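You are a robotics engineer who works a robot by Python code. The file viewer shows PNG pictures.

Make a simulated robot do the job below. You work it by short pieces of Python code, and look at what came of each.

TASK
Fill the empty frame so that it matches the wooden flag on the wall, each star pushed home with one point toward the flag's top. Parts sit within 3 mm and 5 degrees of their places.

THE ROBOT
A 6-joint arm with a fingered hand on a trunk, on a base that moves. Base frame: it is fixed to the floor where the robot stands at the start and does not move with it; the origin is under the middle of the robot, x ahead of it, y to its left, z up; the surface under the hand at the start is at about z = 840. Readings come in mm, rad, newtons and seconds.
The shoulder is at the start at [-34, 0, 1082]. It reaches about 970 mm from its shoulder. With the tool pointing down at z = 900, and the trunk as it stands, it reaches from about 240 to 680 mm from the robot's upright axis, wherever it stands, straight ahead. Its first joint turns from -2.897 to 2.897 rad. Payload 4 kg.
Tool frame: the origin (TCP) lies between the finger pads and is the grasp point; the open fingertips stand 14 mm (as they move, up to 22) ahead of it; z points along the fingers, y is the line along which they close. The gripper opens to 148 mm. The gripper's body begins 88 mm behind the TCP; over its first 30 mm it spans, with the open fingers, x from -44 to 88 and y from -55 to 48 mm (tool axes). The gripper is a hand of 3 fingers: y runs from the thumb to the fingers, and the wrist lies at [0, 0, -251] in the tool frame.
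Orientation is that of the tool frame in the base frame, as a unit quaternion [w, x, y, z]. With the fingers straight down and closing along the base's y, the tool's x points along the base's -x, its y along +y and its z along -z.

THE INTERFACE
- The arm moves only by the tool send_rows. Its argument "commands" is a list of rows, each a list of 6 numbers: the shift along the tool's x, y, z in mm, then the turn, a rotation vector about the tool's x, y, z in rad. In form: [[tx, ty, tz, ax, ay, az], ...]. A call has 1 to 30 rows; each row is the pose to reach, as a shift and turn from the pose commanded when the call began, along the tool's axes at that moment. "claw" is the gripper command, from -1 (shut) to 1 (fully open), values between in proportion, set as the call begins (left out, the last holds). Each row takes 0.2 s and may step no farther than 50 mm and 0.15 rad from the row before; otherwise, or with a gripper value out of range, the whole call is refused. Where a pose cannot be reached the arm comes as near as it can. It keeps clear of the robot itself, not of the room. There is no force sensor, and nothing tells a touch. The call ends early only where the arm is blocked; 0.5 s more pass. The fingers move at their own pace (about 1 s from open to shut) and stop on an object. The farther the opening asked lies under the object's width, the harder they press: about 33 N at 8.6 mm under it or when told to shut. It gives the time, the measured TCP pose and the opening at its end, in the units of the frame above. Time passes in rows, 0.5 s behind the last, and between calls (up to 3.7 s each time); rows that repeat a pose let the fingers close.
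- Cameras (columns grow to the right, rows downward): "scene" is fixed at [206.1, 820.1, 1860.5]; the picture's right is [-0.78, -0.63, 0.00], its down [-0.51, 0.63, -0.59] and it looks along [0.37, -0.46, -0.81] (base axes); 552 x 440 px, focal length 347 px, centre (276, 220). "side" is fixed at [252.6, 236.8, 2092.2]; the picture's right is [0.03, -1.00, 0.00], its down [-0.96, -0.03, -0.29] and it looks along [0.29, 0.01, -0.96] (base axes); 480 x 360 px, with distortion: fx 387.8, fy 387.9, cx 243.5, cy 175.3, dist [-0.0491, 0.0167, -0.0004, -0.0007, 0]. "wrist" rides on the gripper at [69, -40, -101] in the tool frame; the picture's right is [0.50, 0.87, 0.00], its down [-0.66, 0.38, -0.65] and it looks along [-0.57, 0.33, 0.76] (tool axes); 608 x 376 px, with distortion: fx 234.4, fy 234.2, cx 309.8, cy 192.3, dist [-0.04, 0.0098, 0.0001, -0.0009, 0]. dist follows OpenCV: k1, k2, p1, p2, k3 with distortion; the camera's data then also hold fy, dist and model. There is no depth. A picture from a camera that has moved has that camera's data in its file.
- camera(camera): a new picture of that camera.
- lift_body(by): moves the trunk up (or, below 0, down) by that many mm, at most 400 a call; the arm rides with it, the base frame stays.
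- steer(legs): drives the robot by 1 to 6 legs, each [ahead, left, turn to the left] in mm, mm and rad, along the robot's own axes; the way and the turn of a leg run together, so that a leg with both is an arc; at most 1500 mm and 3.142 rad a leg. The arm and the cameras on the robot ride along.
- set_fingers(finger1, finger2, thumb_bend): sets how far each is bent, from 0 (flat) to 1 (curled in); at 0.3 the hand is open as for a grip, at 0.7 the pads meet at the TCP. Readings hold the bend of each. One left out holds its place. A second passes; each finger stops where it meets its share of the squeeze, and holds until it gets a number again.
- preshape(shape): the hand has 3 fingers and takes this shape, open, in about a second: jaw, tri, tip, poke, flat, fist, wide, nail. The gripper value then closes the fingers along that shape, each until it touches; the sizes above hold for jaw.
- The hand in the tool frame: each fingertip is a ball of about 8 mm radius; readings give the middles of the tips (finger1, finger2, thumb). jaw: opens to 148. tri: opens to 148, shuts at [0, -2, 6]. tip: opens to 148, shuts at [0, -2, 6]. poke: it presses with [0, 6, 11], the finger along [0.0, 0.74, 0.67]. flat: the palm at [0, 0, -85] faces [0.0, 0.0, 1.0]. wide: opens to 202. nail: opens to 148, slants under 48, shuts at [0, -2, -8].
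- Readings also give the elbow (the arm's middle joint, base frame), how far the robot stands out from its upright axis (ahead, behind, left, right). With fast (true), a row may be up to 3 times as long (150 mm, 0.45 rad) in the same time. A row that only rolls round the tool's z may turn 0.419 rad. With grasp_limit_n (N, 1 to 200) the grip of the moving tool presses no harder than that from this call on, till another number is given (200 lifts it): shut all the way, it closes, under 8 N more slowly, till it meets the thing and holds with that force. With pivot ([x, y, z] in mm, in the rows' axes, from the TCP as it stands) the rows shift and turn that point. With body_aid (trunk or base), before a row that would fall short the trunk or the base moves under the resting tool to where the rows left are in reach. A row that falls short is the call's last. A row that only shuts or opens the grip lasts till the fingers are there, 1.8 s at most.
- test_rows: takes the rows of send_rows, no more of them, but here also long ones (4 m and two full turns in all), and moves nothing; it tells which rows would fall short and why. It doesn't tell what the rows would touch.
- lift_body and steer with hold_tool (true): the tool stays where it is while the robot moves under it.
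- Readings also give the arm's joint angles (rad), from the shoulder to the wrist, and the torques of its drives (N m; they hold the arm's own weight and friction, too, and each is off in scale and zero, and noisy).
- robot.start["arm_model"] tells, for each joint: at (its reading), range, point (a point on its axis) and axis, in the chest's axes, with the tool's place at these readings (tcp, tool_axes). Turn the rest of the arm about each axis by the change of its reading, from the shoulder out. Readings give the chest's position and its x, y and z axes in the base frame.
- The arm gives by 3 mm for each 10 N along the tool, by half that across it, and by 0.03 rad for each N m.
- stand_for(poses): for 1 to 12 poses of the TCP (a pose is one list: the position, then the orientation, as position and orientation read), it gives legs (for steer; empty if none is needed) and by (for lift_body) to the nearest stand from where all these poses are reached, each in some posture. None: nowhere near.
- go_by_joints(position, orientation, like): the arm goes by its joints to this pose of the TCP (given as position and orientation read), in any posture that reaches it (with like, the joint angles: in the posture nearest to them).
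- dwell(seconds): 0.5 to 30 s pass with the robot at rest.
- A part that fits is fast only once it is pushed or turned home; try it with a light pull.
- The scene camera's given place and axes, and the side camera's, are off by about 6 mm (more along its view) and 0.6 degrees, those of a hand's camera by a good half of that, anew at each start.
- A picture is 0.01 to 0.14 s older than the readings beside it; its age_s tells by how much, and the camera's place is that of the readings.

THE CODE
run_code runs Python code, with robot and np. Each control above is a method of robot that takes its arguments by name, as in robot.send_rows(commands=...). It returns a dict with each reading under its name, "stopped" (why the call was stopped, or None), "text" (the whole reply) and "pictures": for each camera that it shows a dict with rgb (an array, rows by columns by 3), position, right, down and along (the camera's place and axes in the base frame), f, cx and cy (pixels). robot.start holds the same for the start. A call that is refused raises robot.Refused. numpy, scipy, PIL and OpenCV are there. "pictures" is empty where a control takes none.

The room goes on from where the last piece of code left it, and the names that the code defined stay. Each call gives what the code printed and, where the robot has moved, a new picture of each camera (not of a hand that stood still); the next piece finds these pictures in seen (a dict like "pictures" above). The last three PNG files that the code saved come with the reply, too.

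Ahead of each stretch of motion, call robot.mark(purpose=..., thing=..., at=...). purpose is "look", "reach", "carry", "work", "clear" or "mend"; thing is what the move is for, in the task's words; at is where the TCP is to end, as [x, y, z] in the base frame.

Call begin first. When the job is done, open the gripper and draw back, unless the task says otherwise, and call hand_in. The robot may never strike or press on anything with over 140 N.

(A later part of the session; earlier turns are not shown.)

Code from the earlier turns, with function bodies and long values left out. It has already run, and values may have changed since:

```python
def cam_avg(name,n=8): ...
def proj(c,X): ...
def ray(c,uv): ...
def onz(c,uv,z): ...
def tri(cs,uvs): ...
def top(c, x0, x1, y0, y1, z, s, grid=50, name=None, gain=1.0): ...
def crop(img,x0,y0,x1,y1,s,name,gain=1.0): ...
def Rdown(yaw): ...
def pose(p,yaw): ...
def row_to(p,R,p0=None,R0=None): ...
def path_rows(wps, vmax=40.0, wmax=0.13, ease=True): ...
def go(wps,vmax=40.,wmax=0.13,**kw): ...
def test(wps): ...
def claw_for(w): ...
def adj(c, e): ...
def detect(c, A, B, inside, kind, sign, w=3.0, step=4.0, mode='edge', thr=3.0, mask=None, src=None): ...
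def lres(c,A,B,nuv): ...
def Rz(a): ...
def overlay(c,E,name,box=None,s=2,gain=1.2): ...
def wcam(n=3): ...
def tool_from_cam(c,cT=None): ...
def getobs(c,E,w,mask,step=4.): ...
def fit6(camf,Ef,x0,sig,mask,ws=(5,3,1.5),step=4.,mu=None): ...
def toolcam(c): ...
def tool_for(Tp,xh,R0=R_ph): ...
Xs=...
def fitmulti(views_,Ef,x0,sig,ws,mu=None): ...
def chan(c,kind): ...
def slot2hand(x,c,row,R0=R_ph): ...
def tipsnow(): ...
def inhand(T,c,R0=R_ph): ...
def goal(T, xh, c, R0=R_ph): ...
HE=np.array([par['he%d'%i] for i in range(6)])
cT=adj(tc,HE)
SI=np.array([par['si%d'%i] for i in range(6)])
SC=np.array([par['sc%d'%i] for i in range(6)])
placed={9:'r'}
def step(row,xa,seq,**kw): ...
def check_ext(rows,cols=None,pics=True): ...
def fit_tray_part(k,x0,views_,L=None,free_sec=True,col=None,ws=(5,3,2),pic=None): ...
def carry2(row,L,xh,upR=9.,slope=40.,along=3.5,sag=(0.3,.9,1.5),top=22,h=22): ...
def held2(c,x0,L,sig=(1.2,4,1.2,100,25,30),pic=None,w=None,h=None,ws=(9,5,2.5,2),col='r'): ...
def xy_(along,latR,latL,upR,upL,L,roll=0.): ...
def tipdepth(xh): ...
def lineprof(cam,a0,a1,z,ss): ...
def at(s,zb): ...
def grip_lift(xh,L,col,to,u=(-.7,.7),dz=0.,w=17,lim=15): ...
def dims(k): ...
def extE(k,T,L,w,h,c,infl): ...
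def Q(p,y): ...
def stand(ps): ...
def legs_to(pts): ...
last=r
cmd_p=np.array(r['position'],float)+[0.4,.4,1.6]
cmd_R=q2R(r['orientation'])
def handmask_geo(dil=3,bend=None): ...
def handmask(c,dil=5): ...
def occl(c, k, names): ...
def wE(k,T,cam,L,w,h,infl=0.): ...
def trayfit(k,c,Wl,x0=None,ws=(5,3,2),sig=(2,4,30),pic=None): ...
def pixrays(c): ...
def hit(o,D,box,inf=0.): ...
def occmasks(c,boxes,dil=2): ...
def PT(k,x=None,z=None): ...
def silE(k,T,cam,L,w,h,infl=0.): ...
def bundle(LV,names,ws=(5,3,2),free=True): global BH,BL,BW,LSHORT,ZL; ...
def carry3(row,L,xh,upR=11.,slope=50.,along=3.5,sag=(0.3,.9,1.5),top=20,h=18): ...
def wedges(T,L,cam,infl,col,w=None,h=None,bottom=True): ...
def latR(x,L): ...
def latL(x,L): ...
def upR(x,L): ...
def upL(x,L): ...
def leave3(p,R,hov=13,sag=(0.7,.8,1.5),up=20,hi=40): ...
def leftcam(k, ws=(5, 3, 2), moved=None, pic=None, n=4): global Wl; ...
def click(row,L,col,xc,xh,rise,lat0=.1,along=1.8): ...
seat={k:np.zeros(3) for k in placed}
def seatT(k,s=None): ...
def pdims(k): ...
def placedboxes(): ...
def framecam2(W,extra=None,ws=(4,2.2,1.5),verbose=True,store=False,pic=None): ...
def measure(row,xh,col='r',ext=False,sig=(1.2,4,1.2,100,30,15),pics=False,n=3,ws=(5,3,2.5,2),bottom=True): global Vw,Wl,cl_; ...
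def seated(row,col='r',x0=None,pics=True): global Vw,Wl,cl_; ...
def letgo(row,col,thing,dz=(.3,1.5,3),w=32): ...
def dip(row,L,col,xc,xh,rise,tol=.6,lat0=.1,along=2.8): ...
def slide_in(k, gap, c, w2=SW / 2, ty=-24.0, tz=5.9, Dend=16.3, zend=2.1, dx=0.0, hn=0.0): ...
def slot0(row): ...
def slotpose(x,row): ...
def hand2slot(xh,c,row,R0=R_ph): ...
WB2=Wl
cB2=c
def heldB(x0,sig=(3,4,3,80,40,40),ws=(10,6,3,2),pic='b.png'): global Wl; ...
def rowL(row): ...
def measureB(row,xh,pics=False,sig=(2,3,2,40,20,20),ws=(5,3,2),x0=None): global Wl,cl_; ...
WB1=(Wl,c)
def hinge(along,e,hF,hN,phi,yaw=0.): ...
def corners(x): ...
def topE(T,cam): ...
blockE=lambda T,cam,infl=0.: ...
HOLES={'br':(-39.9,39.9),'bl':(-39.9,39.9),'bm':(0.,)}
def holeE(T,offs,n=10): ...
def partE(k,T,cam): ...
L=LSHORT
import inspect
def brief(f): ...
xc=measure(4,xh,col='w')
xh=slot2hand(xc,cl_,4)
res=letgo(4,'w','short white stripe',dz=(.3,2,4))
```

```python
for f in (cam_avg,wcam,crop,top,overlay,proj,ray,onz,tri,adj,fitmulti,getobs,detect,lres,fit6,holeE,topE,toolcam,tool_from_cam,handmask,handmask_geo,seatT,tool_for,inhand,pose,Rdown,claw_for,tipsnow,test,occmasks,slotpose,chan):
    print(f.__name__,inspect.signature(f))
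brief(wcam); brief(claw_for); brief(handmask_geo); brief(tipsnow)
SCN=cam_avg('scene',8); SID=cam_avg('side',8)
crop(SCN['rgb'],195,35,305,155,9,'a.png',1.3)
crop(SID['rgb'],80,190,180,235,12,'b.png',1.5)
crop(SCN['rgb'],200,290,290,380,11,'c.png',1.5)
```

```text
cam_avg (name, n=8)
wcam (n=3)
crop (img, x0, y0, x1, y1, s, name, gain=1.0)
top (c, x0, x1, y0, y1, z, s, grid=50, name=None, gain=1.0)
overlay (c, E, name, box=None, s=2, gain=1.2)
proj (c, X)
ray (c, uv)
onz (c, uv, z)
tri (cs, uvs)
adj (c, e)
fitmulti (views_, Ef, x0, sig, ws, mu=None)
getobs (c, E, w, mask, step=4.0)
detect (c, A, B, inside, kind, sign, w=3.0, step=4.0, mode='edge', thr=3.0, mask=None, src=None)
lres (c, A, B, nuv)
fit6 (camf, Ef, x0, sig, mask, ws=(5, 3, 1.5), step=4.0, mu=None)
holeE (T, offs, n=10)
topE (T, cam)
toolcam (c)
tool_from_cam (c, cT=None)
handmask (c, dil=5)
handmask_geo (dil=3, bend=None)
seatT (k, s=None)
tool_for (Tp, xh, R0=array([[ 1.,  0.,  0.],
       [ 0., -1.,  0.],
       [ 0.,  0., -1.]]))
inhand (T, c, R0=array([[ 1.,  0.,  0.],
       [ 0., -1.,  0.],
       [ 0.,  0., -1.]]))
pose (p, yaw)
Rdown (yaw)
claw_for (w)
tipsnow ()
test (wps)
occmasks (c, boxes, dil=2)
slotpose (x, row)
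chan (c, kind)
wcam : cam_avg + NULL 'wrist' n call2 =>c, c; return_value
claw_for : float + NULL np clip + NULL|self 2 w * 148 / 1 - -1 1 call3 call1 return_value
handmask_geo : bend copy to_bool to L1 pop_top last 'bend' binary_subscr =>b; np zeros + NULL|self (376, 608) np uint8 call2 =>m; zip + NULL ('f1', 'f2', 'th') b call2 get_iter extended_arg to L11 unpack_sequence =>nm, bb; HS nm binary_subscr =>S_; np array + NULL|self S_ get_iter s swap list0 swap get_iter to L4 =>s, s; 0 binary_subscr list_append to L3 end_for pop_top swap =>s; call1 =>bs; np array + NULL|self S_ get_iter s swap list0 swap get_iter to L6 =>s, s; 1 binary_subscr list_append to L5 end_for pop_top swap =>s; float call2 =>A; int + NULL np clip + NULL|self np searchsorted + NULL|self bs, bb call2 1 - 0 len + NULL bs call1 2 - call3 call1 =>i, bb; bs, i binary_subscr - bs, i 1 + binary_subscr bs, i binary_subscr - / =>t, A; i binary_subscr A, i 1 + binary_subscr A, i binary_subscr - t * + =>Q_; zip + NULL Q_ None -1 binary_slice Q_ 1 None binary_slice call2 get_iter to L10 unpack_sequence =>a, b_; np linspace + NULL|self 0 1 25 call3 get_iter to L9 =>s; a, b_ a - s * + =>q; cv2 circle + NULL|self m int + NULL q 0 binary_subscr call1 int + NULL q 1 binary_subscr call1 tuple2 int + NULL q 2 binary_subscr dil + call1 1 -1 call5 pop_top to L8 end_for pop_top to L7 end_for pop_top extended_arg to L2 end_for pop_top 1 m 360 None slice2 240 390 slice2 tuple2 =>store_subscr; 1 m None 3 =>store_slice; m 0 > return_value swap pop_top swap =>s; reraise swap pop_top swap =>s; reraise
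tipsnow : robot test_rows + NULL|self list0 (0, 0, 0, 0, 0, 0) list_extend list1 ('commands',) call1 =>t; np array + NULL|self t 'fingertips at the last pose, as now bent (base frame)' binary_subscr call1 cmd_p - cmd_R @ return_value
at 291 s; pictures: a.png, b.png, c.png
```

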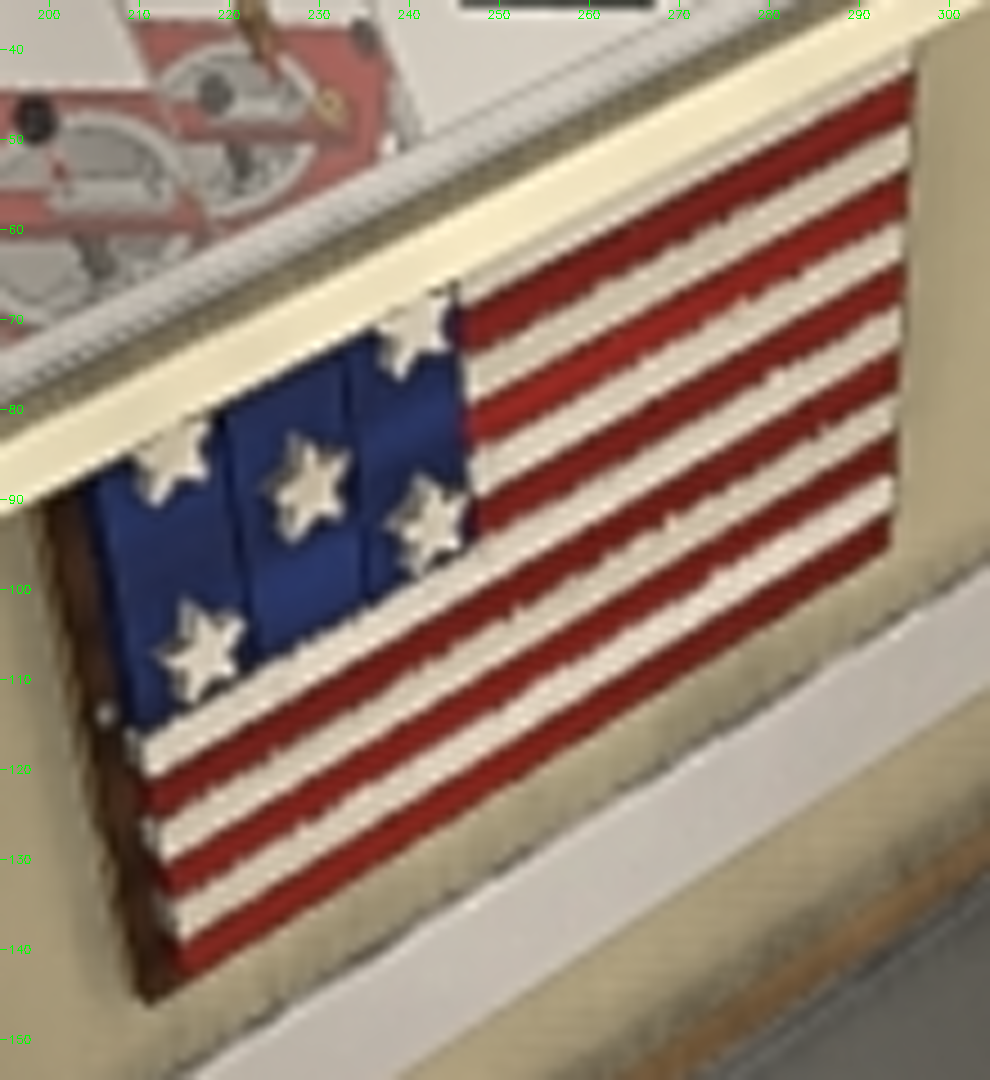

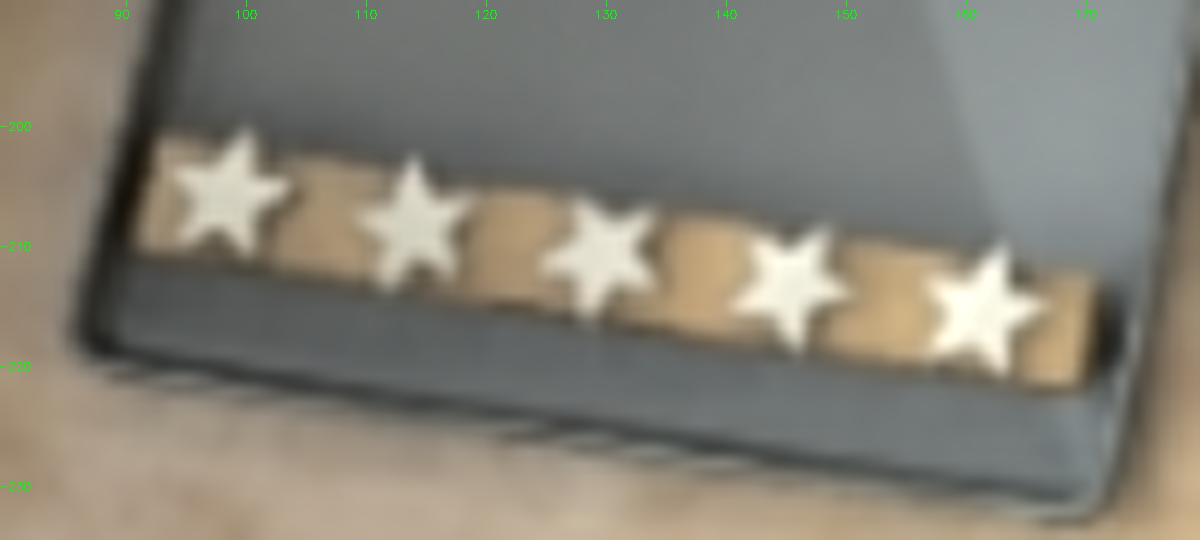

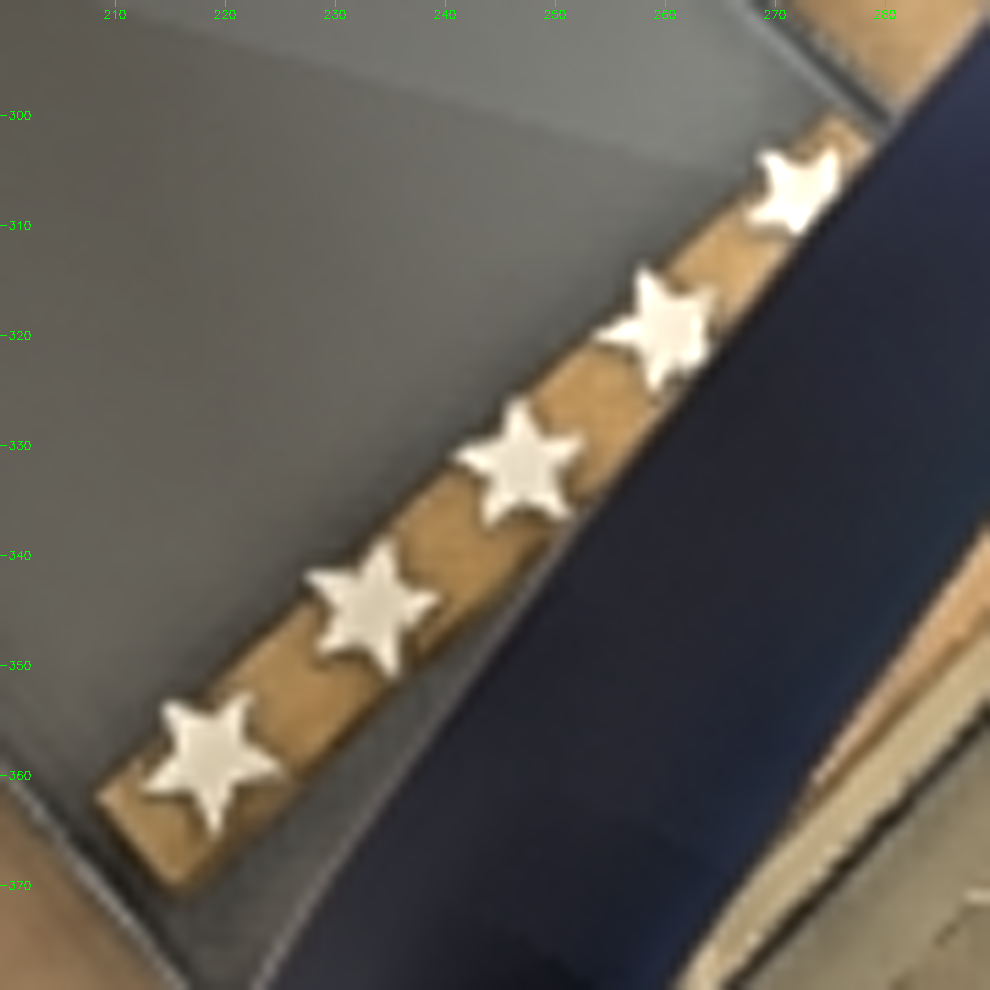

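```python
print(type(SI),SI,SC,HE)
from PIL import Image
for nm,W_ in (('a.png',WB2),('b.png',WB1)):
    Image.fromarray(np.clip(np.array(W_['rgb'],float)*1.8,0,255).astype(np.uint8)).resize((1216,752),Image.LANCZOS).save(nm)
    print(W_['position'],W_['along'])
print(cB2['position'])
```

```text
<class 'numpy.ndarray'> [ 0.05634968 -1.70824234  3.27179555 -7.73942218 -0.37701023  2.24050161] [ 2.24312789 -6.77661651  3.84196315  2.34191321  0.47396863 -0.93011721] [-0.62506929 -2.02354391  4.8363712  -0.49413724 -2.61832423  7.19324704]
[503.2 499.2 993.4] [ 0.5993  0.2614 -0.7567]
Traceback (most recent call last):
  File "code197", line 4, in <module>
    Image.fromarray(np.clip(np.array(W_['rgb'],float)*1.8,0,255).astype(np.uint8)).resize((1216,752),Image.LANCZOS).save(nm)
                                     ~~^^^^^^^
TypeError: tuple indices must be integers or slices, not str
at 291 s; pictures: a.png
```

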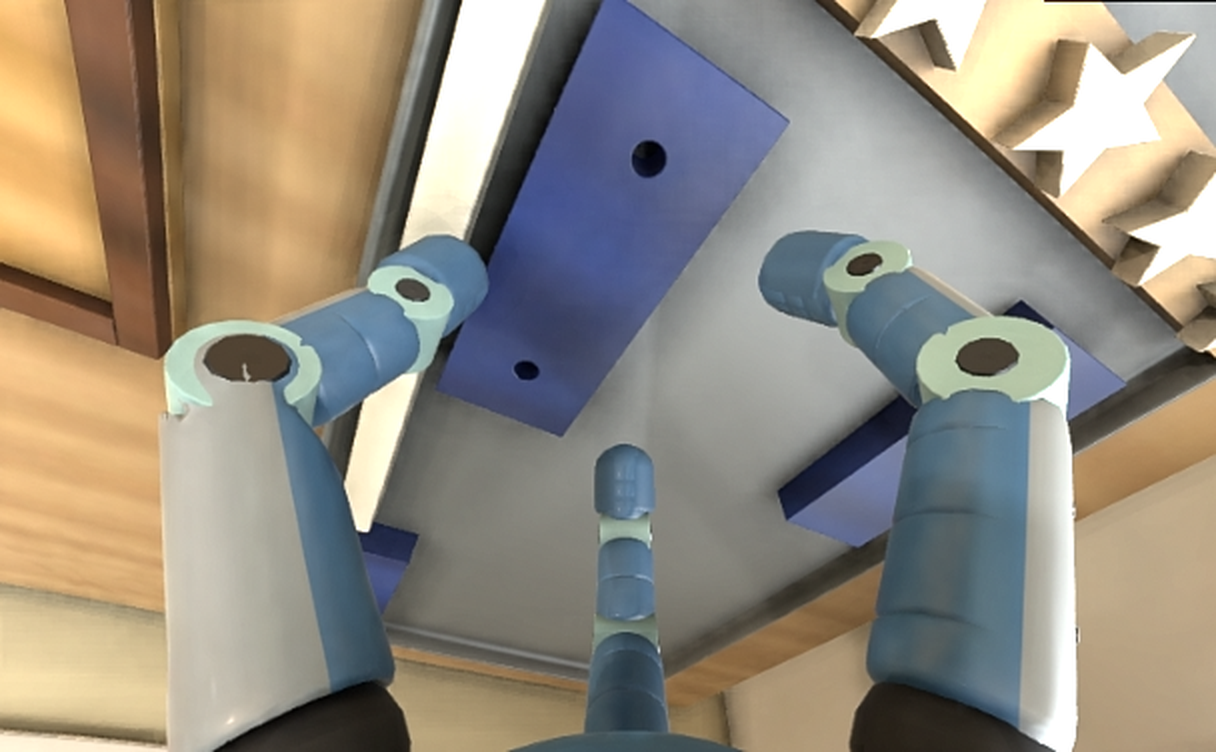

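```python
print(type(WB1),len(WB1),[type(x) for x in WB1])
crop(WB2['rgb'],420,0,608,190,6,'a.png',1.15)
cS=adj(SID,SI); cC=adj(SCN,SC)
uvS=[(98.7,206),(114,208.7),(129.5,210.8),(145.3,213),(161,215.4)]
uvC=[(218.8,358.3),(233.2,344.6),(247,332),(260,319.4),(272,307)]
for a,b in zip(uvS,uvC):
    print(tri([cS,cC],[a,b]))
```

```text
<class 'tuple'> 2 [<class 'dict'>, <class 'dict'>]
(array([490.81826188, 711.91705981, 869.64669005]), [array([0.02, 0.12]), array([-0.12, -0.08])])
(array([483.87702241, 660.3987423 , 872.09112009]), [array([-0.01, -0.08]), array([0.08, 0.05])])
(array([478.19742901, 609.66672448, 871.29575023]), [array([0.02, 0.13]), array([-0.12, -0.08])])
(array([472.95060724, 558.18122439, 871.28402177]), [array([0.01, 0.07]), array([-0.06, -0.04])])
(array([467.87857297, 507.12449936, 872.85082377]), [array([-0.04, -0.33]), array([0.3 , 0.19])])
at 291 s; pictures: a.png
```

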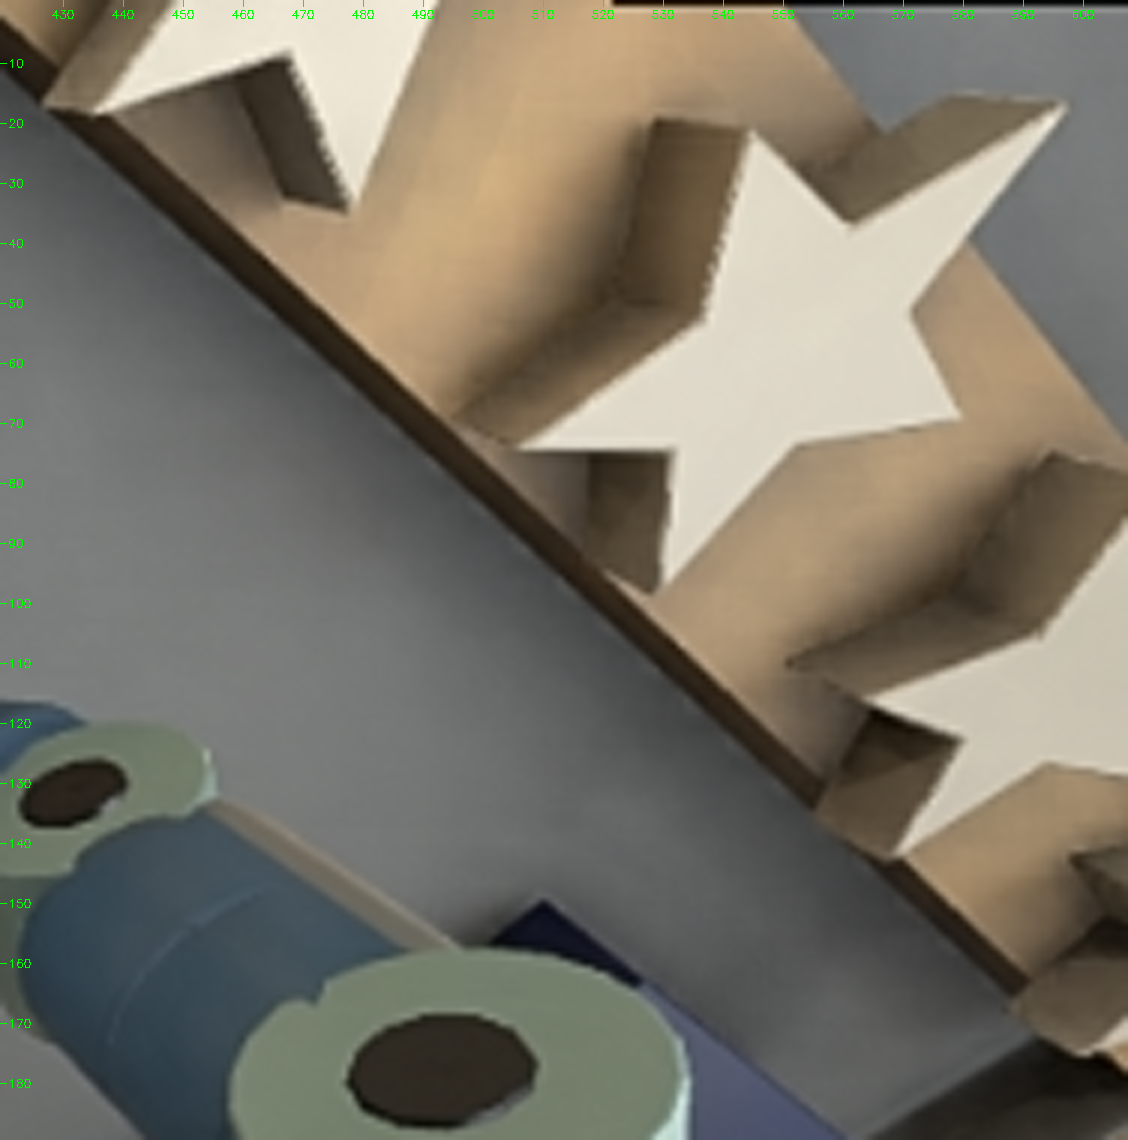

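```python
from scipy.optimize import least_squares
def starV(Ro,Ri):
    a=np.arange(10)*np.pi/5
    r=np.where(np.arange(10)%2==0,Ro,Ri)
    return np.c_[r*np.cos(a),r*np.sin(a),0*a]
z2uv=lambda X,Y:(420+X/6-0.5,Y/6-0.5)
tp=[(750,128),(853,225),(1068,101),(910,314),(963,416),(795,445),(664,595),(672,451),(517,449),(705,320)]
Xs=np.array([onz(cB2,z2uv(*t),871.5) for t in tp]); print(Xs.round(1)); m=Xs.mean(0); print(m, np.linalg.norm(Xs-m,axis=1).round(1), np.degrees(np.arctan2((Xs-m)[:,1],(Xs-m)[:,0])).round(1))
bt={0:(652,118),2:(955,93),8:(455,420),9:(620,298),6:(590,560)}
for i,b in bt.items():
    so=least_squares(lambda t:(proj(cB2,np.array([Xs[i]-[0,0,t[0]]]))[0]-z2uv(*b)),[8.]); print(i,so.x,so.fun)
top(cS,440,520,480,740,871.5,4,20,'a.png',1.2)
top(cC,440,520,480,740,871.5,4,20,'b.png',1.2)
top(cB2,440,520,480,740,871.5,4,20,'c.png',1.2)
```

```text
[[[472.9 591.5 871.5]]

 [[473.5 603.9 871.5]]

 [[463.2 610.  871.5]]

 [[475.3 613.7 871.5]]

 [[477.8 624.9 871.5]]

 [[484.5 614.9 871.5]]

 [[496.6 616.4 871.5]]

 [[488.9 606.3 871.5]]

 [[493.9 594.8 871.5]]

 [[481.8 599.9 871.5]]]
Traceback (most recent call last):
  File "code199", line 8, in <module>
    Xs=np.array([onz(cB2,z2uv(*t),871.5) for t in tp]); print(Xs.round(1)); m=Xs.mean(0); print(m, np.linalg.norm(Xs-m,axis=1).round(1), np.degrees(np.arctan2((Xs-m)[:,1],(Xs-m)[:,0])).round(1))
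                                                                                                                                                               ~~~~~~^^^^^
IndexError: index 1 is out of bounds for axis 1 with size 1
at 291 s; pictures: none, as the robot has not moved
```

```python
Xs=Xs[:,0]; m=Xs.mean(0); print(m, np.linalg.norm(Xs-m,axis=1).round(1), np.degrees(np.arctan2((Xs-m)[:,1],(Xs-m)[:,0])).round(1))
bt={0:(652,118),2:(955,93),8:(455,420),9:(620,298),6:(590,560)}
for i,b in bt.items():
    so=least_squares(lambda t:(proj(cB2,np.array([Xs[i]-[0,0,t[0]]]))[0]-z2uv(*b)),[8.]); print(i,so.x,so.fun)
top(cS,440,520,480,740,871.5,4,20,'a.png',1.2)
top(cC,440,520,480,740,871.5,4,20,'b.png',1.2)
top(cB2,440,520,480,740,871.5,4,20,'c.png',1.2)
```

```text
[480.85455162 607.63964633 871.5       ] [18.   8.2 17.8  8.2 17.6  8.1 18.   8.1 18.3  7.8] [-116.1 -153.2  172.4  132.7  100.    63.1   29.1   -9.5  -44.5  -82.7]
0 [9.31419881] [ 0.01789304 -0.15768513]
2 [8.44484351] [-0.01495867  0.24038884]
8 [8.12835396] [-0.17060817  0.40513477]
9 [9.00815352] [ 0.01772995 -0.06702929]
6 [9.08323113] [ 0.07385577 -0.1513484 ]
at 291 s; pictures: a.png, b.png, c.png
```

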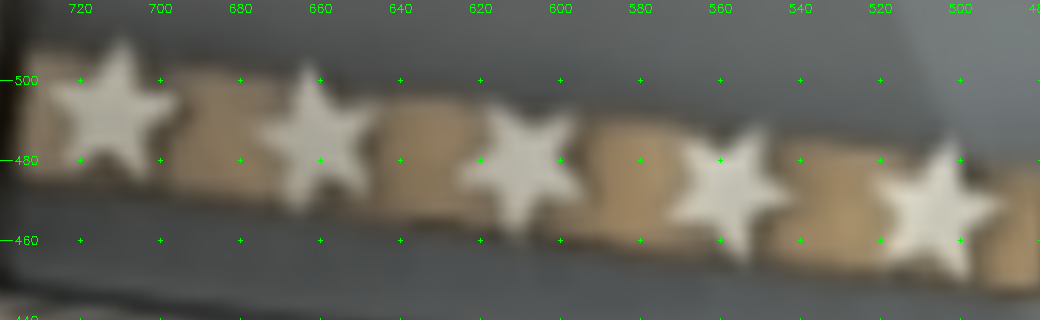

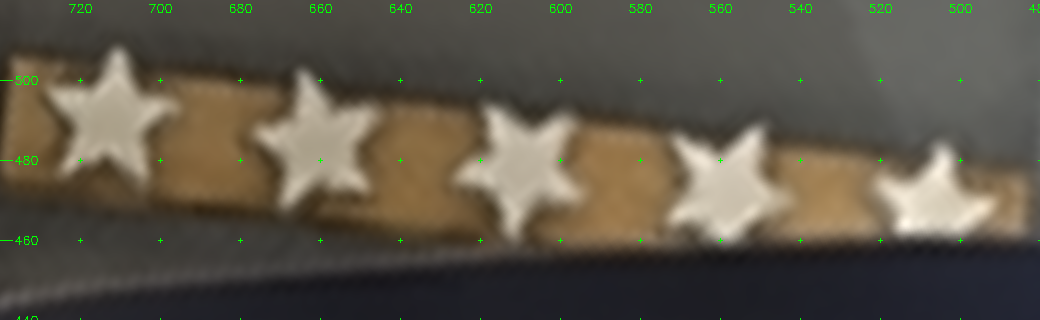

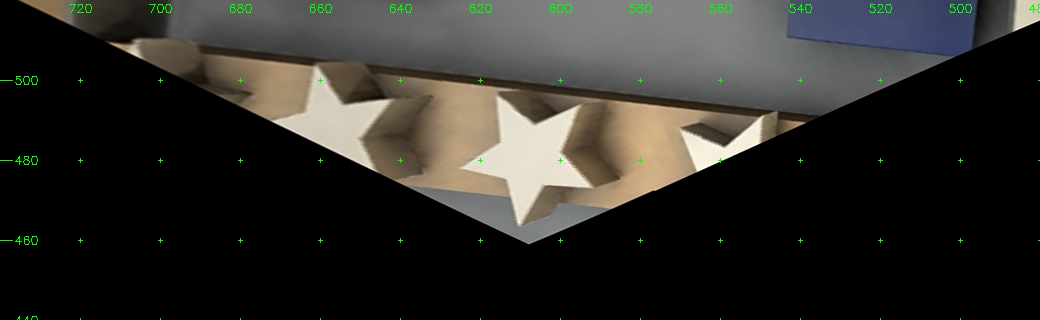

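```python
import cv2
from scipy.ndimage import map_coordinates, gaussian_filter
from scipy.optimize import minimize
RO,RI,ST,ZS=18.0,8.1,9.0,871.5
def sdist(Pq,cx,cy,a):   # signed distance to star outline (neg inside)
    V=(starV(RO,RI)@Rz(a).T)[:,:2]+[cx,cy]
    Pq=np.atleast_2d(Pq); dm=np.full(len(Pq),1e9); ins=np.zeros(len(Pq),bool)
    for i in range(10):
        A,B=V[i],V[(i+1)%10]; e=B-A; t=np.clip((Pq-A)@e/(e@e),0,1); dm=np.minimum(dm,np.linalg.norm(Pq-A-t[:,None]*e,axis=1))
        cnd=((A[1]>Pq[:,1])!=(B[1]>Pq[:,1]))&(Pq[:,0]<(B[0]-A[0])*(Pq[:,1]-A[1])/(B[1]-A[1]+1e-12)+A[0]); ins^=cnd
    return np.where(ins,-dm,dm)
print(Rz(0.5))
S0=[(467.9,507.1),(473,558.2),(478.2,609.7),(483.9,660.4),(490.8,711.9)]
STAR={}
for i,(sx,sy) in enumerate(S0):
    out=[]
    for cam in (cS,cC):
        g=np.mgrid[-22:22.1:1,-22:22.1:1].reshape(2,-1).T+[sx,sy]
        uv=proj(cam,np.c_[g,np.full(len(g),ZS)]); I=map_coordinates(np.array(cam['rgb'],float)[...,2],[uv[:,1],uv[:,0]],order=1)
        def cost(x):
            m=1/(1+np.exp(sdist(g,x[0],x[1],x[2])/1.0)); return -np.corrcoef(m,I)[0,1]
        best=min((minimize(cost,[sx,sy,a],method='Nelder-Mead',options=dict(xatol=.01,initial_simplex=np.array([[sx,sy,a],[sx+1,sy,a],[sx,sy+1,a],[sx,sy,a+.1]]))) for a in np.radians([0,24,48])),key=lambda s:s.fun)
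        out.append([best.x[0],best.x[1],np.degrees(best.x[2])%72,-best.fun])
    print(i,np.round(out,2).tolist()); STAR[i]=np.array(out[0][:3]) if i<2 else np.mean(out,0)[:3]
print(HOLES)
for k in ('bl','bm','br'):
    p_,R_=seatT(k); print(k,p_,R_[:,0],[ (p_+R_[:,0]*o).round(1) for o in HOLES[k]])
print(last['joint angles'],np.degrees(np.arctan2(-cmd_R[0,1],cmd_R[1,1])))
```

```text
[[ 0.87758256 -0.47942554  0.        ]
 [ 0.47942554  0.87758256  0.        ]
 [ 0.          0.          1.        ]]
0 [[466.93, 506.68, 60.3, 0.94], [469.03, 507.31, 55.56, 0.79]]
1 [[472.91, 558.34, 45.4, 0.95], [472.5, 558.54, 43.09, 0.9]]
2 [[478.69, 609.42, 27.21, 0.95], [478.26, 609.47, 26.77, 0.96]]
3 [[485.02, 660.68, 9.94, 0.94], [484.32, 660.64, 9.19, 0.96]]
4 [[491.62, 712.31, 64.52, 0.93], [490.5, 712.15, 65.72, 0.96]]
{'br': (-39.9, 39.9), 'bl': (-39.9, 39.9), 'bm': (0.0,)}
bl [580.44571282 355.67127933 866.47473728] [-0.99210296  0.12542612  0.        ] [array([620. , 350.7, 866.5]), array([540.9, 360.7, 866.5])]
bm [573.05769757 300.7343143  866.47473728] [-0.99220299  0.1246324   0.        ] [array([573.1, 300.7, 866.5])]
br [567.09760601 246.90720705 866.47473728] [-0.99197704  0.12641816  0.        ] [array([606.7, 241.9, 866.5]), array([527.5, 252. , 866.5])]
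[0.75, 1.063, 0.0, 1.052, 0.106, 1.119, -0.733] -96.91934501591166
at 291 s; pictures: none, as the robot has not moved
```

```python
brief(getobs); brief(fit6); brief(tool_for); brief(inhand); brief(goal); brief(leave3); brief(path_rows); brief(test); brief(chan); brief(overlay)
print(cT)
def grip_pose(i,psi,z,off=8.8):
    R=Rdown(np.radians(psi)); p=np.r_[STAR[i][:2],z]+R[:,1]*off
    return p,R
p,R=grip_pose(0,-102,893)
t=robot.test_rows(commands=[row_to(cmd_p+[0,0,25],cmd_R),row_to(p+[0,0,25],R),row_to(p,R),row_to(p-[0,0,16],R)])
print(t['text'])
```

```text
r to L2 =>w; row_to + NULL w 0 binary_subscr w 1 binary_subscr call2 list_append to L1 end_for pop_top swap =>w; ('commands',) call1 =>t; print + NULL t 'text' binary_subscr split + NULL|self '\n' call1 0 binary_subscr call1 pop_top t return_value swap pop_top swap =>w; reraise
chan : '_' kind + =>key; key, c contains_op to L1 np asarray + NULL|self c 'rgb' binary_subscr float call2 =>im, im; (Ellipsis, 0) binary_subscr im (Ellipsis, 1) binary_subscr im (Ellipsis, 2) binary_subscr =>b, g; =>r; r, g + b + 3 / r, g b + 2 / - r, g b, b r - r 1.85 g * - 0.86 b * + b 0.45 r * - ('lum', 'red', 'r', 'g', 'b', 'blue', 'f', 'w') const_key_map8 kind binary_subscr c, key =>store_subscr; c, key binary_subscr return_value
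overlay : c 'rgb' binary_subscr shape None 2 binary_slice unpack_sequence =>H, Wd; box copy to_bool to L1 pop_top 0 0 Wd, H tuple4 unpack_sequence =>x0, y0; =>x1, y1; cv2 resize + NULL|self np asarray + NULL|self c 'rgb' binary_subscr np float32 call2 y0, y1 slice2 x0, x1 slice2 tuple2 binary_subscr None s, s cv2 INTER_CUBIC ('fx', 'fy', 'interpolation') call5 =>im; np ascontiguousarray + NULL|self np clip + NULL|self im, gain * 0 255 call3 astype + NULL|self np uint8 call1 call1 =>im; E items + NULL|self call0 get_iter extended_arg to L8 unpack_sequence =>k, e; np array + NULL|self e 0 binary_subscr float call2 np array + NULL|self e 1 binary_subscr float call2 =>B; =>A, A; B A - np linspace + NULL|self 0 1 int + NULL max + NULL 4 np linalg norm + NULL|self B A - call1 4 / call2 call1 call3 None None slice2 None tuple2 binary_subscr * + =>X; X c 'position' binary_subscr - camR + NULL c call1 T @ =>q; X q None None slice2 2 tuple2 binary_subscr 10 > np hypot + NULL|self q None None slice2 0 tuple2 binary_subscr q None None slice2 1 tuple2 binary_subscr call2 1.7 q None None slice2 2 tuple2 binary_subscr * < & binary_subscr =>X; len + NULL X call1 to_bool to L3 extended_arg to L2 proj + NULL c X call2 x0, y0 list2 - 0.5 + s * 0.5 - get_iter to L7 unpack_sequence =>u; =>v; cv2 circle + NULL|self im int + NULL round + NULL u 16 * call1 call1 int + NULL round + NULL v 16 * call1 call1 tuple2 12 len + NULL e call1 6 bool(<) to L5 (0, 255, 0) to L6 (0, 255, 255) -1 cv2 LINE_AA 4 call7 pop_top to L4 end_for pop_top extended_arg to L2 end_for pop_top Image fromarray + NULL|self im call1 save + NULL|self name call1 pop_top None
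{'position': array([ 67.27257556, -39.72573065, -96.01836282]), 'right': array([ 0.49405666,  0.86942639, -0.00240182]), 'down': array([-0.65813237,  0.37217957, -0.65448006]), 'along': array([-0.56812833,  0.32493095,  0.75607544]), 'f': 234.4, 'cx': 309.8, 'cy': 192.3, 'fy': 234.2, 'dist': array([-0.04  ,  0.0098,  0.0001, -0.0009,  0.    ]), 'model': 'radial', 'age_s': 0.023, 'rgb': array([[[ 44.        ,  44.5       ,  51.        ],
        [ 44.66666667,  44.83333333,  51.83333333],
        [ 46.5       ,  46.5       ,  54.        ],
        ...,
        [  6.83333333,   0.        ,   0.        ],
        [  7.        ,   0.16666667,   0.        ],
        [  7.16666667,   0.16666667,   0.        ]],

       [[ 45.16666667,  45.5       ,  52.5       ],
        [ 45.33333333,  45.5       ,  52.66666667],
        [ 46.66666667,  46.5       ,  53.66666667],
        ...,
        [ 56.83333333,  44.5       ,  33.83333333],
        [ 57.5       ,  45.16666667,  34.16666667],
        [ 57.5       ,  45.5       ,  34.33333333]],

       [[ 45.5       ,  45.5       ,  53.        ],
        [ 45.5       ,  45.5       ,  52.83333333],
        [ 46.66666667,  46.66666667,  53.83333333],
        ...,
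        [ 57.        ,  41.83333333,  27.66666667],
        [ 56.66666667,  41.5       ,  27.33333333],
        [ 56.66666667,  41.66666667,  27.33333333]],

       ...,

       [[181.        , 168.16666667, 134.5       ],
        [180.66666667, 168.33333333, 134.66666667],
        [180.16666667, 168.        , 134.16666667],
        ...,
        [194.83333333, 199.83333333, 208.5       ],
        [194.16666667, 199.83333333, 208.        ],
        [195.        , 200.16666667, 208.33333333]],

       [[181.66666667, 168.66666667, 134.66666667],
        [181.        , 168.5       , 134.83333333],
        [181.16666667, 168.83333333, 135.        ],
        ...,
        [193.5       , 199.        , 207.5       ],
        [194.16666667, 199.83333333, 208.16666667],
        [193.5       , 198.66666667, 207.16666667]],

       [[182.33333333, 168.66666667, 135.16666667],
        [181.33333333, 168.66666667, 135.        ],
        [181.33333333, 168.83333333, 135.5       ],
        ...,
        [193.66666667, 199.        , 207.5       ],
        [193.66666667, 199.33333333, 207.83333333],
        [193.66666667, 199.16666667, 207.33333333]]], shape=(376, 608, 3)), '_lum': array([[ 46.5       ,  47.11111111,  49.        , ...,   2.27777778,   2.38888889,   2.44444444],
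       [ 47.72222222,  47.83333333,  48.94444444, ...,  45.05555556,  45.61111111,  45.77777778],
       [ 48.        ,  47.94444444,  49.05555556, ...,  42.16666667,  41.83333333,  41.88888889],
       ...,
       [161.22222222, 161.22222222, 160.77777778, ..., 201.05555556, 200.66666667, 201.16666667],
       [161.66666667, 161.44444444, 161.66666667, ..., 200.        , 200.72222222, 199.77777778],
       [162.05555556, 161.66666667, 161.88888889, ..., 200.05555556, 200.27777778, 200.05555556]], shape=(376, 608)), '_g': array([[ 44.5       ,  44.83333333,  46.5       , ...,   0.        ,   0.16666667,   0.16666667],
       [ 45.5       ,  45.5       ,  46.5       , ...,  44.5       ,  45.16666667,  45.5       ],
       [ 45.5       ,  45.5       ,  46.66666667, ...,  41.83333333,  41.5       ,  41.66666667],
       ...,
       [168.16666667, 168.33333333, 168.        , ..., 199.83333333, 199.83333333, 200.16666667],
       [168.66666667, 168.5       , 168.83333333, ..., 199.        , 199.83333333, 198.66666667],
       [168.66666667, 168.66666667, 168.83333333, ..., 199.        , 199.33333333, 199.16666667]], shape=(376, 608)), '_red': array([[-3.75      , -3.66666667, -3.75      , ...,  6.83333333,  6.91666667,  7.08333333],
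       [-3.83333333, -3.75      , -3.41666667, ..., 17.66666667, 17.83333333, 17.58333333],
       [-3.75      , -3.66666667, -3.58333333, ..., 22.25      , 22.25      , 22.16666667],
       ...,
       [29.66666667, 29.16666667, 29.08333333, ..., -9.33333333, -9.75      , -9.25      ],
       [30.        , 29.33333333, 29.25      , ..., -9.75      , -9.83333333, -9.41666667],
       [30.41666667, 29.5       , 29.16666667, ..., -9.58333333, -9.91666667, -9.58333333]], shape=(376, 608)), '_r': array([[ 44.        ,  44.66666667,  46.5       , ...,   6.83333333,   7.        ,   7.16666667],
       [ 45.16666667,  45.33333333,  46.66666667, ...,  56.83333333,  57.5       ,  57.5       ],
       [ 45.5       ,  45.5       ,  46.66666667, ...,  57.        ,  56.66666667,  56.66666667],
       ...,
       [181.        , 180.66666667, 180.16666667, ..., 194.83333333, 194.16666667, 195.        ],
       [181.66666667, 181.        , 181.16666667, ..., 193.5       , 194.16666667, 193.5       ],
       [182.33333333, 181.33333333, 181.33333333, ..., 193.66666667, 193.66666667, 193.66666667]], shape=(376, 608)), '_blue': array([[  7.        ,   7.16666667,   7.5       , ...,  -6.83333333,  -7.        ,  -7.16666667],
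       [  7.33333333,   7.33333333,   7.        , ..., -23.        , -23.33333333, -23.16666667],
       [  7.5       ,   7.33333333,   7.16666667, ..., -29.33333333, -29.33333333, -29.33333333],
       ...,
       [-46.5       , -46.        , -46.        , ...,  13.66666667,  13.83333333,  13.33333333],
       [-47.        , -46.16666667, -46.16666667, ...,  14.        ,  14.        ,  13.66666667],
       [-47.16666667, -46.33333333, -45.83333333, ...,  13.83333333,  14.16666667,  13.66666667]], shape=(376, 608))}
every row is in reach
fingertips at the last pose, as now bent (base frame): [[490.0, 520.0, 871.0], [482.0, 480.0, 870.0], [451.0, 509.0, 870.0]]
at 291 s; pictures: scene, wrist, side
```

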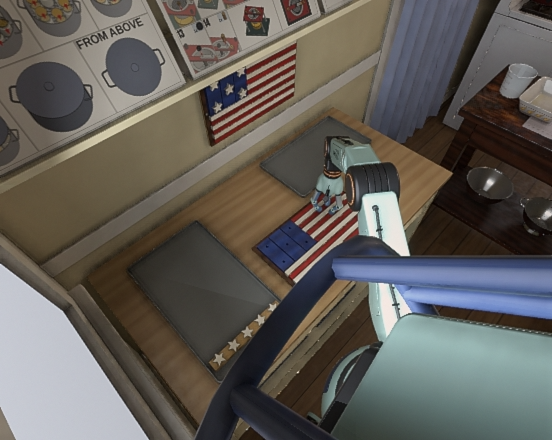

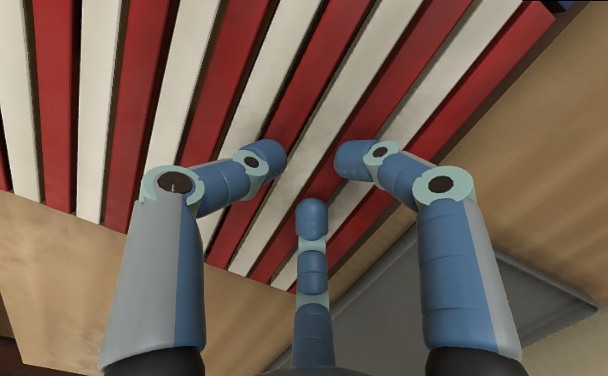

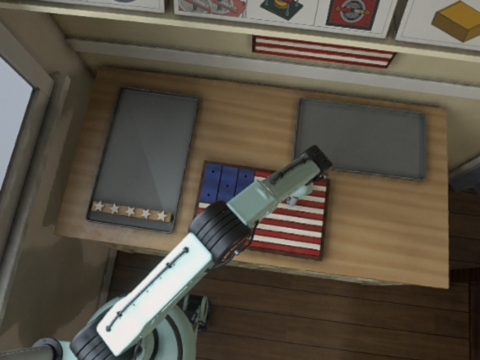

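```python
brief(getobs); brief(fit6); brief(tool_for); brief(inhand); brief(goal); brief(leave3); brief(path_rows)
```

```text
getobs : map0 =>o; E items + NULL|self call0 get_iter to L7 unpack_sequence =>k, e; len + NULL e call1 3 bool(>) to L4 e 3 binary_subscr to L4 detect + NULL c, e 0 binary_subscr e 1 binary_subscr e 2 binary_subscr e 3 binary_subscr e 4 binary_subscr w, step len + NULL e call1 5 bool(>) to L2 e 5 binary_subscr to L3 'edge' mask, c ('w', 'step', 'mode', 'mask', 'src') call11 =>uv; to L5 detect2 + NULL c, e 0 binary_subscr e 1 binary_subscr w, step mask ('w', 'step', 'mask') call6 =>uv; len + NULL uv call1 to_bool to L6 to L1 undist + NULL c, uv call2 o, k =>store_subscr; to L1 end_for pop_top o return_value
fit6 : np array + NULL|self x0 float call2 =>x; mu to L1 x copy + NULL|self call0 to L2 np array + NULL|self mu float call2 =>mu; np array + NULL|self sig float call2 =>sig; ws get_iter to L4 =>w; getobs + NULL camf x call1 Ef x call1 w mask, step call5 =>o; (False,) Ef camf mu o sig w tuple6 <code object res at 0x5604a41d8da0, file "code24", line 39> make_function closure defaults =>res; least_squares + NULL res, x np minimum + NULL|self sig 5 call2 30 ('x_scale', 'max_nfev') call4 =>so, so; x =>x; to L3 end_for pop_top x np sqrt + NULL|self np diag + NULL|self np linalg inv + NULL|self so jac T so jac @ call1 call1 call1 res x True call2 tuple3 return_value
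tool_for : partT + NULL xh, R0 call2 unpack_sequence =>ph, Rh; Tp 1 binary_subscr Rh T @ =>R, Tp; 0 binary_subscr R, ph @ - R tuple2 return_value
inhand : tool_from_cam + NULL c call1 unpack_sequence =>p, R; np r_ R T T 0 binary_subscr p - @ 1000 Rot from_matrix + NULL|self R T T 1 binary_subscr @ R0 T @ call1 as_rotvec + NULL|self call0 * tuple2 binary_subscr return_value
goal : tool_from_cam + NULL c call1 unpack_sequence =>pm, Rm; tool_for + NULL T, xh R0 call3 unpack_sequence =>pg, Rg; Rg, Rm T @ =>dR; cmd_p pg, pm - + dR cmd_R @ tuple2 return_value
leave3 : cmd_p copy + NULL|self call0 =>p0, p; p0 - =>u; 0 u 2 =>store_subscr; u np linalg norm + NULL|self u call1 /= =>u, p; np array + NULL|self sag call1 + =>p; Slerp + NULL 0 1 list2 Rot from_matrix + NULL|self cmd_R R list2 call1 call2 =>sl; sl tuple1 <code object <lambda> at 0x7f54f89fa830, file "code129", line 3> make_function closure =>Rt; p0 0 0 up 0.35 * list3 + cmd_R 8 tuple3 p0, u 2 * + 0 0 up list3 + cmd_R 15 tuple3 p0, u 26 * + 0 0 hi list3 + Rt 0.05 call1 32 tuple3 p, u 36 * - 0 0 hov 22 + list3 + Rt 0.95 call1 42 tuple3 p, u 5 * - 0 0 hov 5 + list3 + R 37 tuple3 p 0 0 hov list3 + R 9 tuple3 list6 return_value
path_rows : list0 =>pts; cmd_p cmd_R =>R0, p0; enumerate + NULL wps call1 get_iter extended_arg to L6 unpack_sequence =>i, w; np array + NULL|self w 0 binary_subscr float call2 w 1 binary_subscr =>R1, p1; len + NULL w call1 2 bool(>) to L2 w 2 binary_subscr to L3 vmax =>v; np linalg norm + NULL|self Rot from_matrix + NULL|self R0 T R1 @ call1 as_rotvec + NULL|self call0 call1 =>ang; int + NULL max + NULL 1 np ceil + NULL|self max + NULL np linalg norm + NULL|self p1, p0 - call1 v / ang, wmax / call2 1e-06 - call1 call2 call1 =>n; Slerp + NULL 0 1 list2 Rot from_matrix + NULL|self R0, R1 list2 call1 call2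 =>sl; range + NULL 1 n 1 + call2 get_iter to L5 =>k; k, n / =>t; pts append + NULL|self p0, p1 p0 - t * + sl t call1 as_matrix + NULL|self call0 tuple2 call1 pop_top to L4 end_for pop_top p1, R1 =>R0, p0; extended_arg to L1 end_for pop_top pts return_value
at 291 s; pictures: none, as the robot has not moved
```

```python
R0s=np.array([[0,1,0],[1,0,0],[0,0,-1.]])
def starE(T,dil=0.,ch='b',cut=0.9,pre='s'):
    p,R=T; V=starV(RO,RI); E={}
    for i in range(10):
        A,B=V[i],V[(i+1)%10]; e=(B-A)/np.linalg.norm(B-A); n=np.array([-e[1],e[0],0])  # inward
        ca,cb=(2.0,1.3) if i%2==0 else (1.3,2.0)
        E[pre+str(i)]=(p+R@(A+e*ca-n*dil),p+R@(B-e*cb-n*dil),R@n,ch,1)
    return E
def starT(i): return (np.r_[STAR[i][:2],ZS],Rz(np.radians(STAR[i][2])))
p,R=grip_pose(0,-102,880)
robot.mark(purpose='reach',thing='star',at=[float(v) for v in p-[0,0,2]])
r=go(leave3(p,R,hov=13,sag=(1,0.8,1.2),up=12,hi=28),claw=claw_for(42))
W=wcam(4); c=adj(W,HE)
E={}
for i in range(5): E.update(starE(starT(i),pre='s%d_'%i))
overlay(c,E,'a.png',(180,0,440,260),4,1.3)
```

```text
t 294.5 pos [475.5, 506.4, 893.0] err [-1.   0.8 -1.2] rot err(mrad, base) [-1.3  1.6 -0.3] w 42.7 jaw [0.59, 0.59, 0.58] [[25.0, 15.5, 5.4], [-24.9, 14.3, 6.3], [-0.2, -29.1, 6.4]] q [0.04, 0.489, 0.0, 2.292, 0.003, 0.288, 0.113] trunk [-315.0, 2.0]
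at 294 s; pictures: scene, wrist, side, a.png
```

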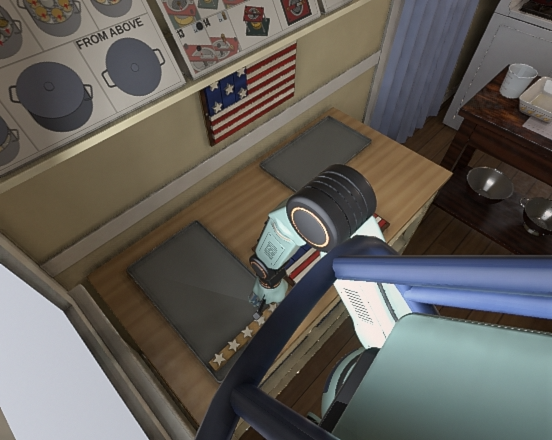

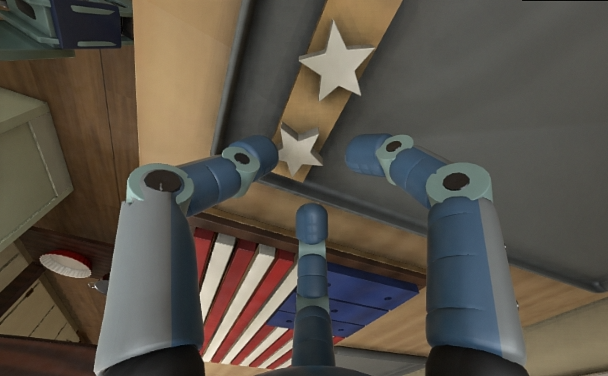

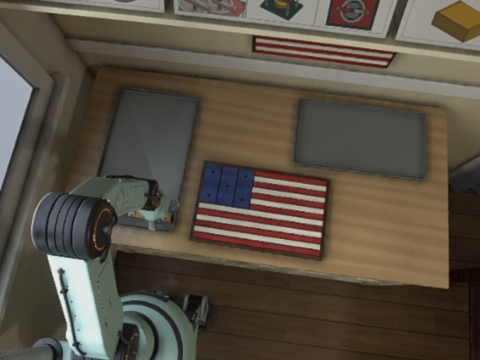

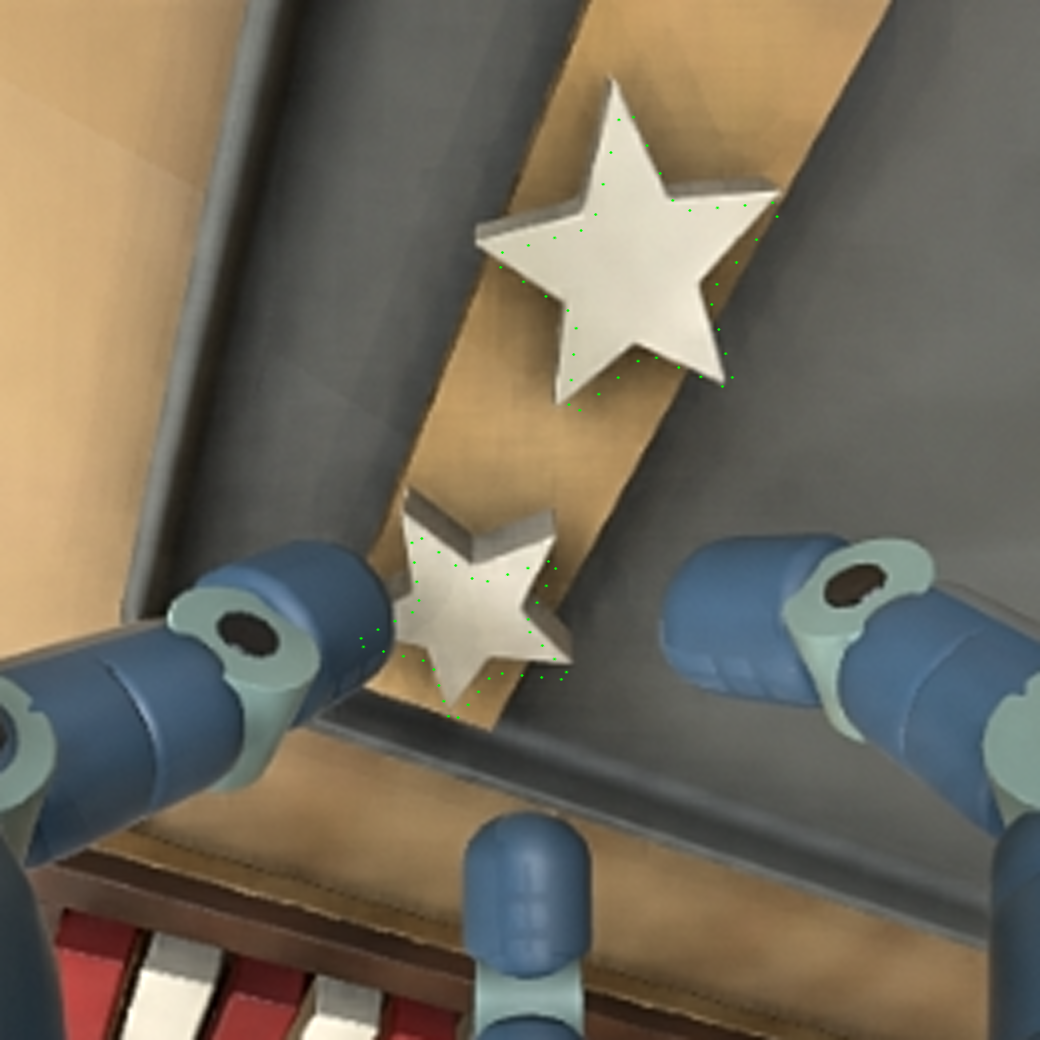

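```python
def fitstars(c,idx,z0=None,sz=2.0,free_ri=False,pic='a.png',ws=(7,4,2.5,2),box=(180,0,440,260)):
    global RI
    ri0=RI; z0=ZS if z0 is None else z0
    def Ef(x):
        global RI
        RI=x[2]; E={}
        for n,i in enumerate(idx):
            q=x[3+3*n:6+3*n]; E.update(starE((np.r_[q[:2],x[0]],Rz(np.radians(q[2]))),dil=x[1],pre='s%d_'%i))
        RI=ri0
        return E
    x0=np.r_[z0,0,RI,np.concatenate([STAR[i] for i in idx])]
    sig=np.r_[sz,0.15,0.3 if free_ri else 1e-3,np.tile([5,5,8],len(idx))]
    x,sd,D=fit6(lambda x:c,Ef,x0,sig,handmask(c,1),ws=ws,step=1.5)
    a=np.concatenate(list(D.values()))
    print('z %.2f dil %.2f ri %.2f'%tuple(x[:3]),x[3:].round(2),'sd',sd[:6].round(2),'n',len(a),'rms %.2f'%a.std(),'edges',len(D))
    if pic: overlay(c,Ef(x),pic,box,4,1.3)
    return x
x=fitstars(c,[0,1],free_ri=True)
T0=(np.r_[x[3:5],x[0]],Rz(np.radians(x[5]-72)))
print(inhand(T0,c,R0s))
```

```text
z 871.53 dil 0.04 ri 8.04 [465.4  509.21  61.25 471.22 559.15  44.38] sd [1.55 0.09 0.06 0.19 0.94 0.13] n 232 rms 0.09 edges 20
[  0.89887556 -11.17348266  21.67242535  -0.20025498   1.5672279  -21.43943504]
at 294 s; pictures: a.png
```

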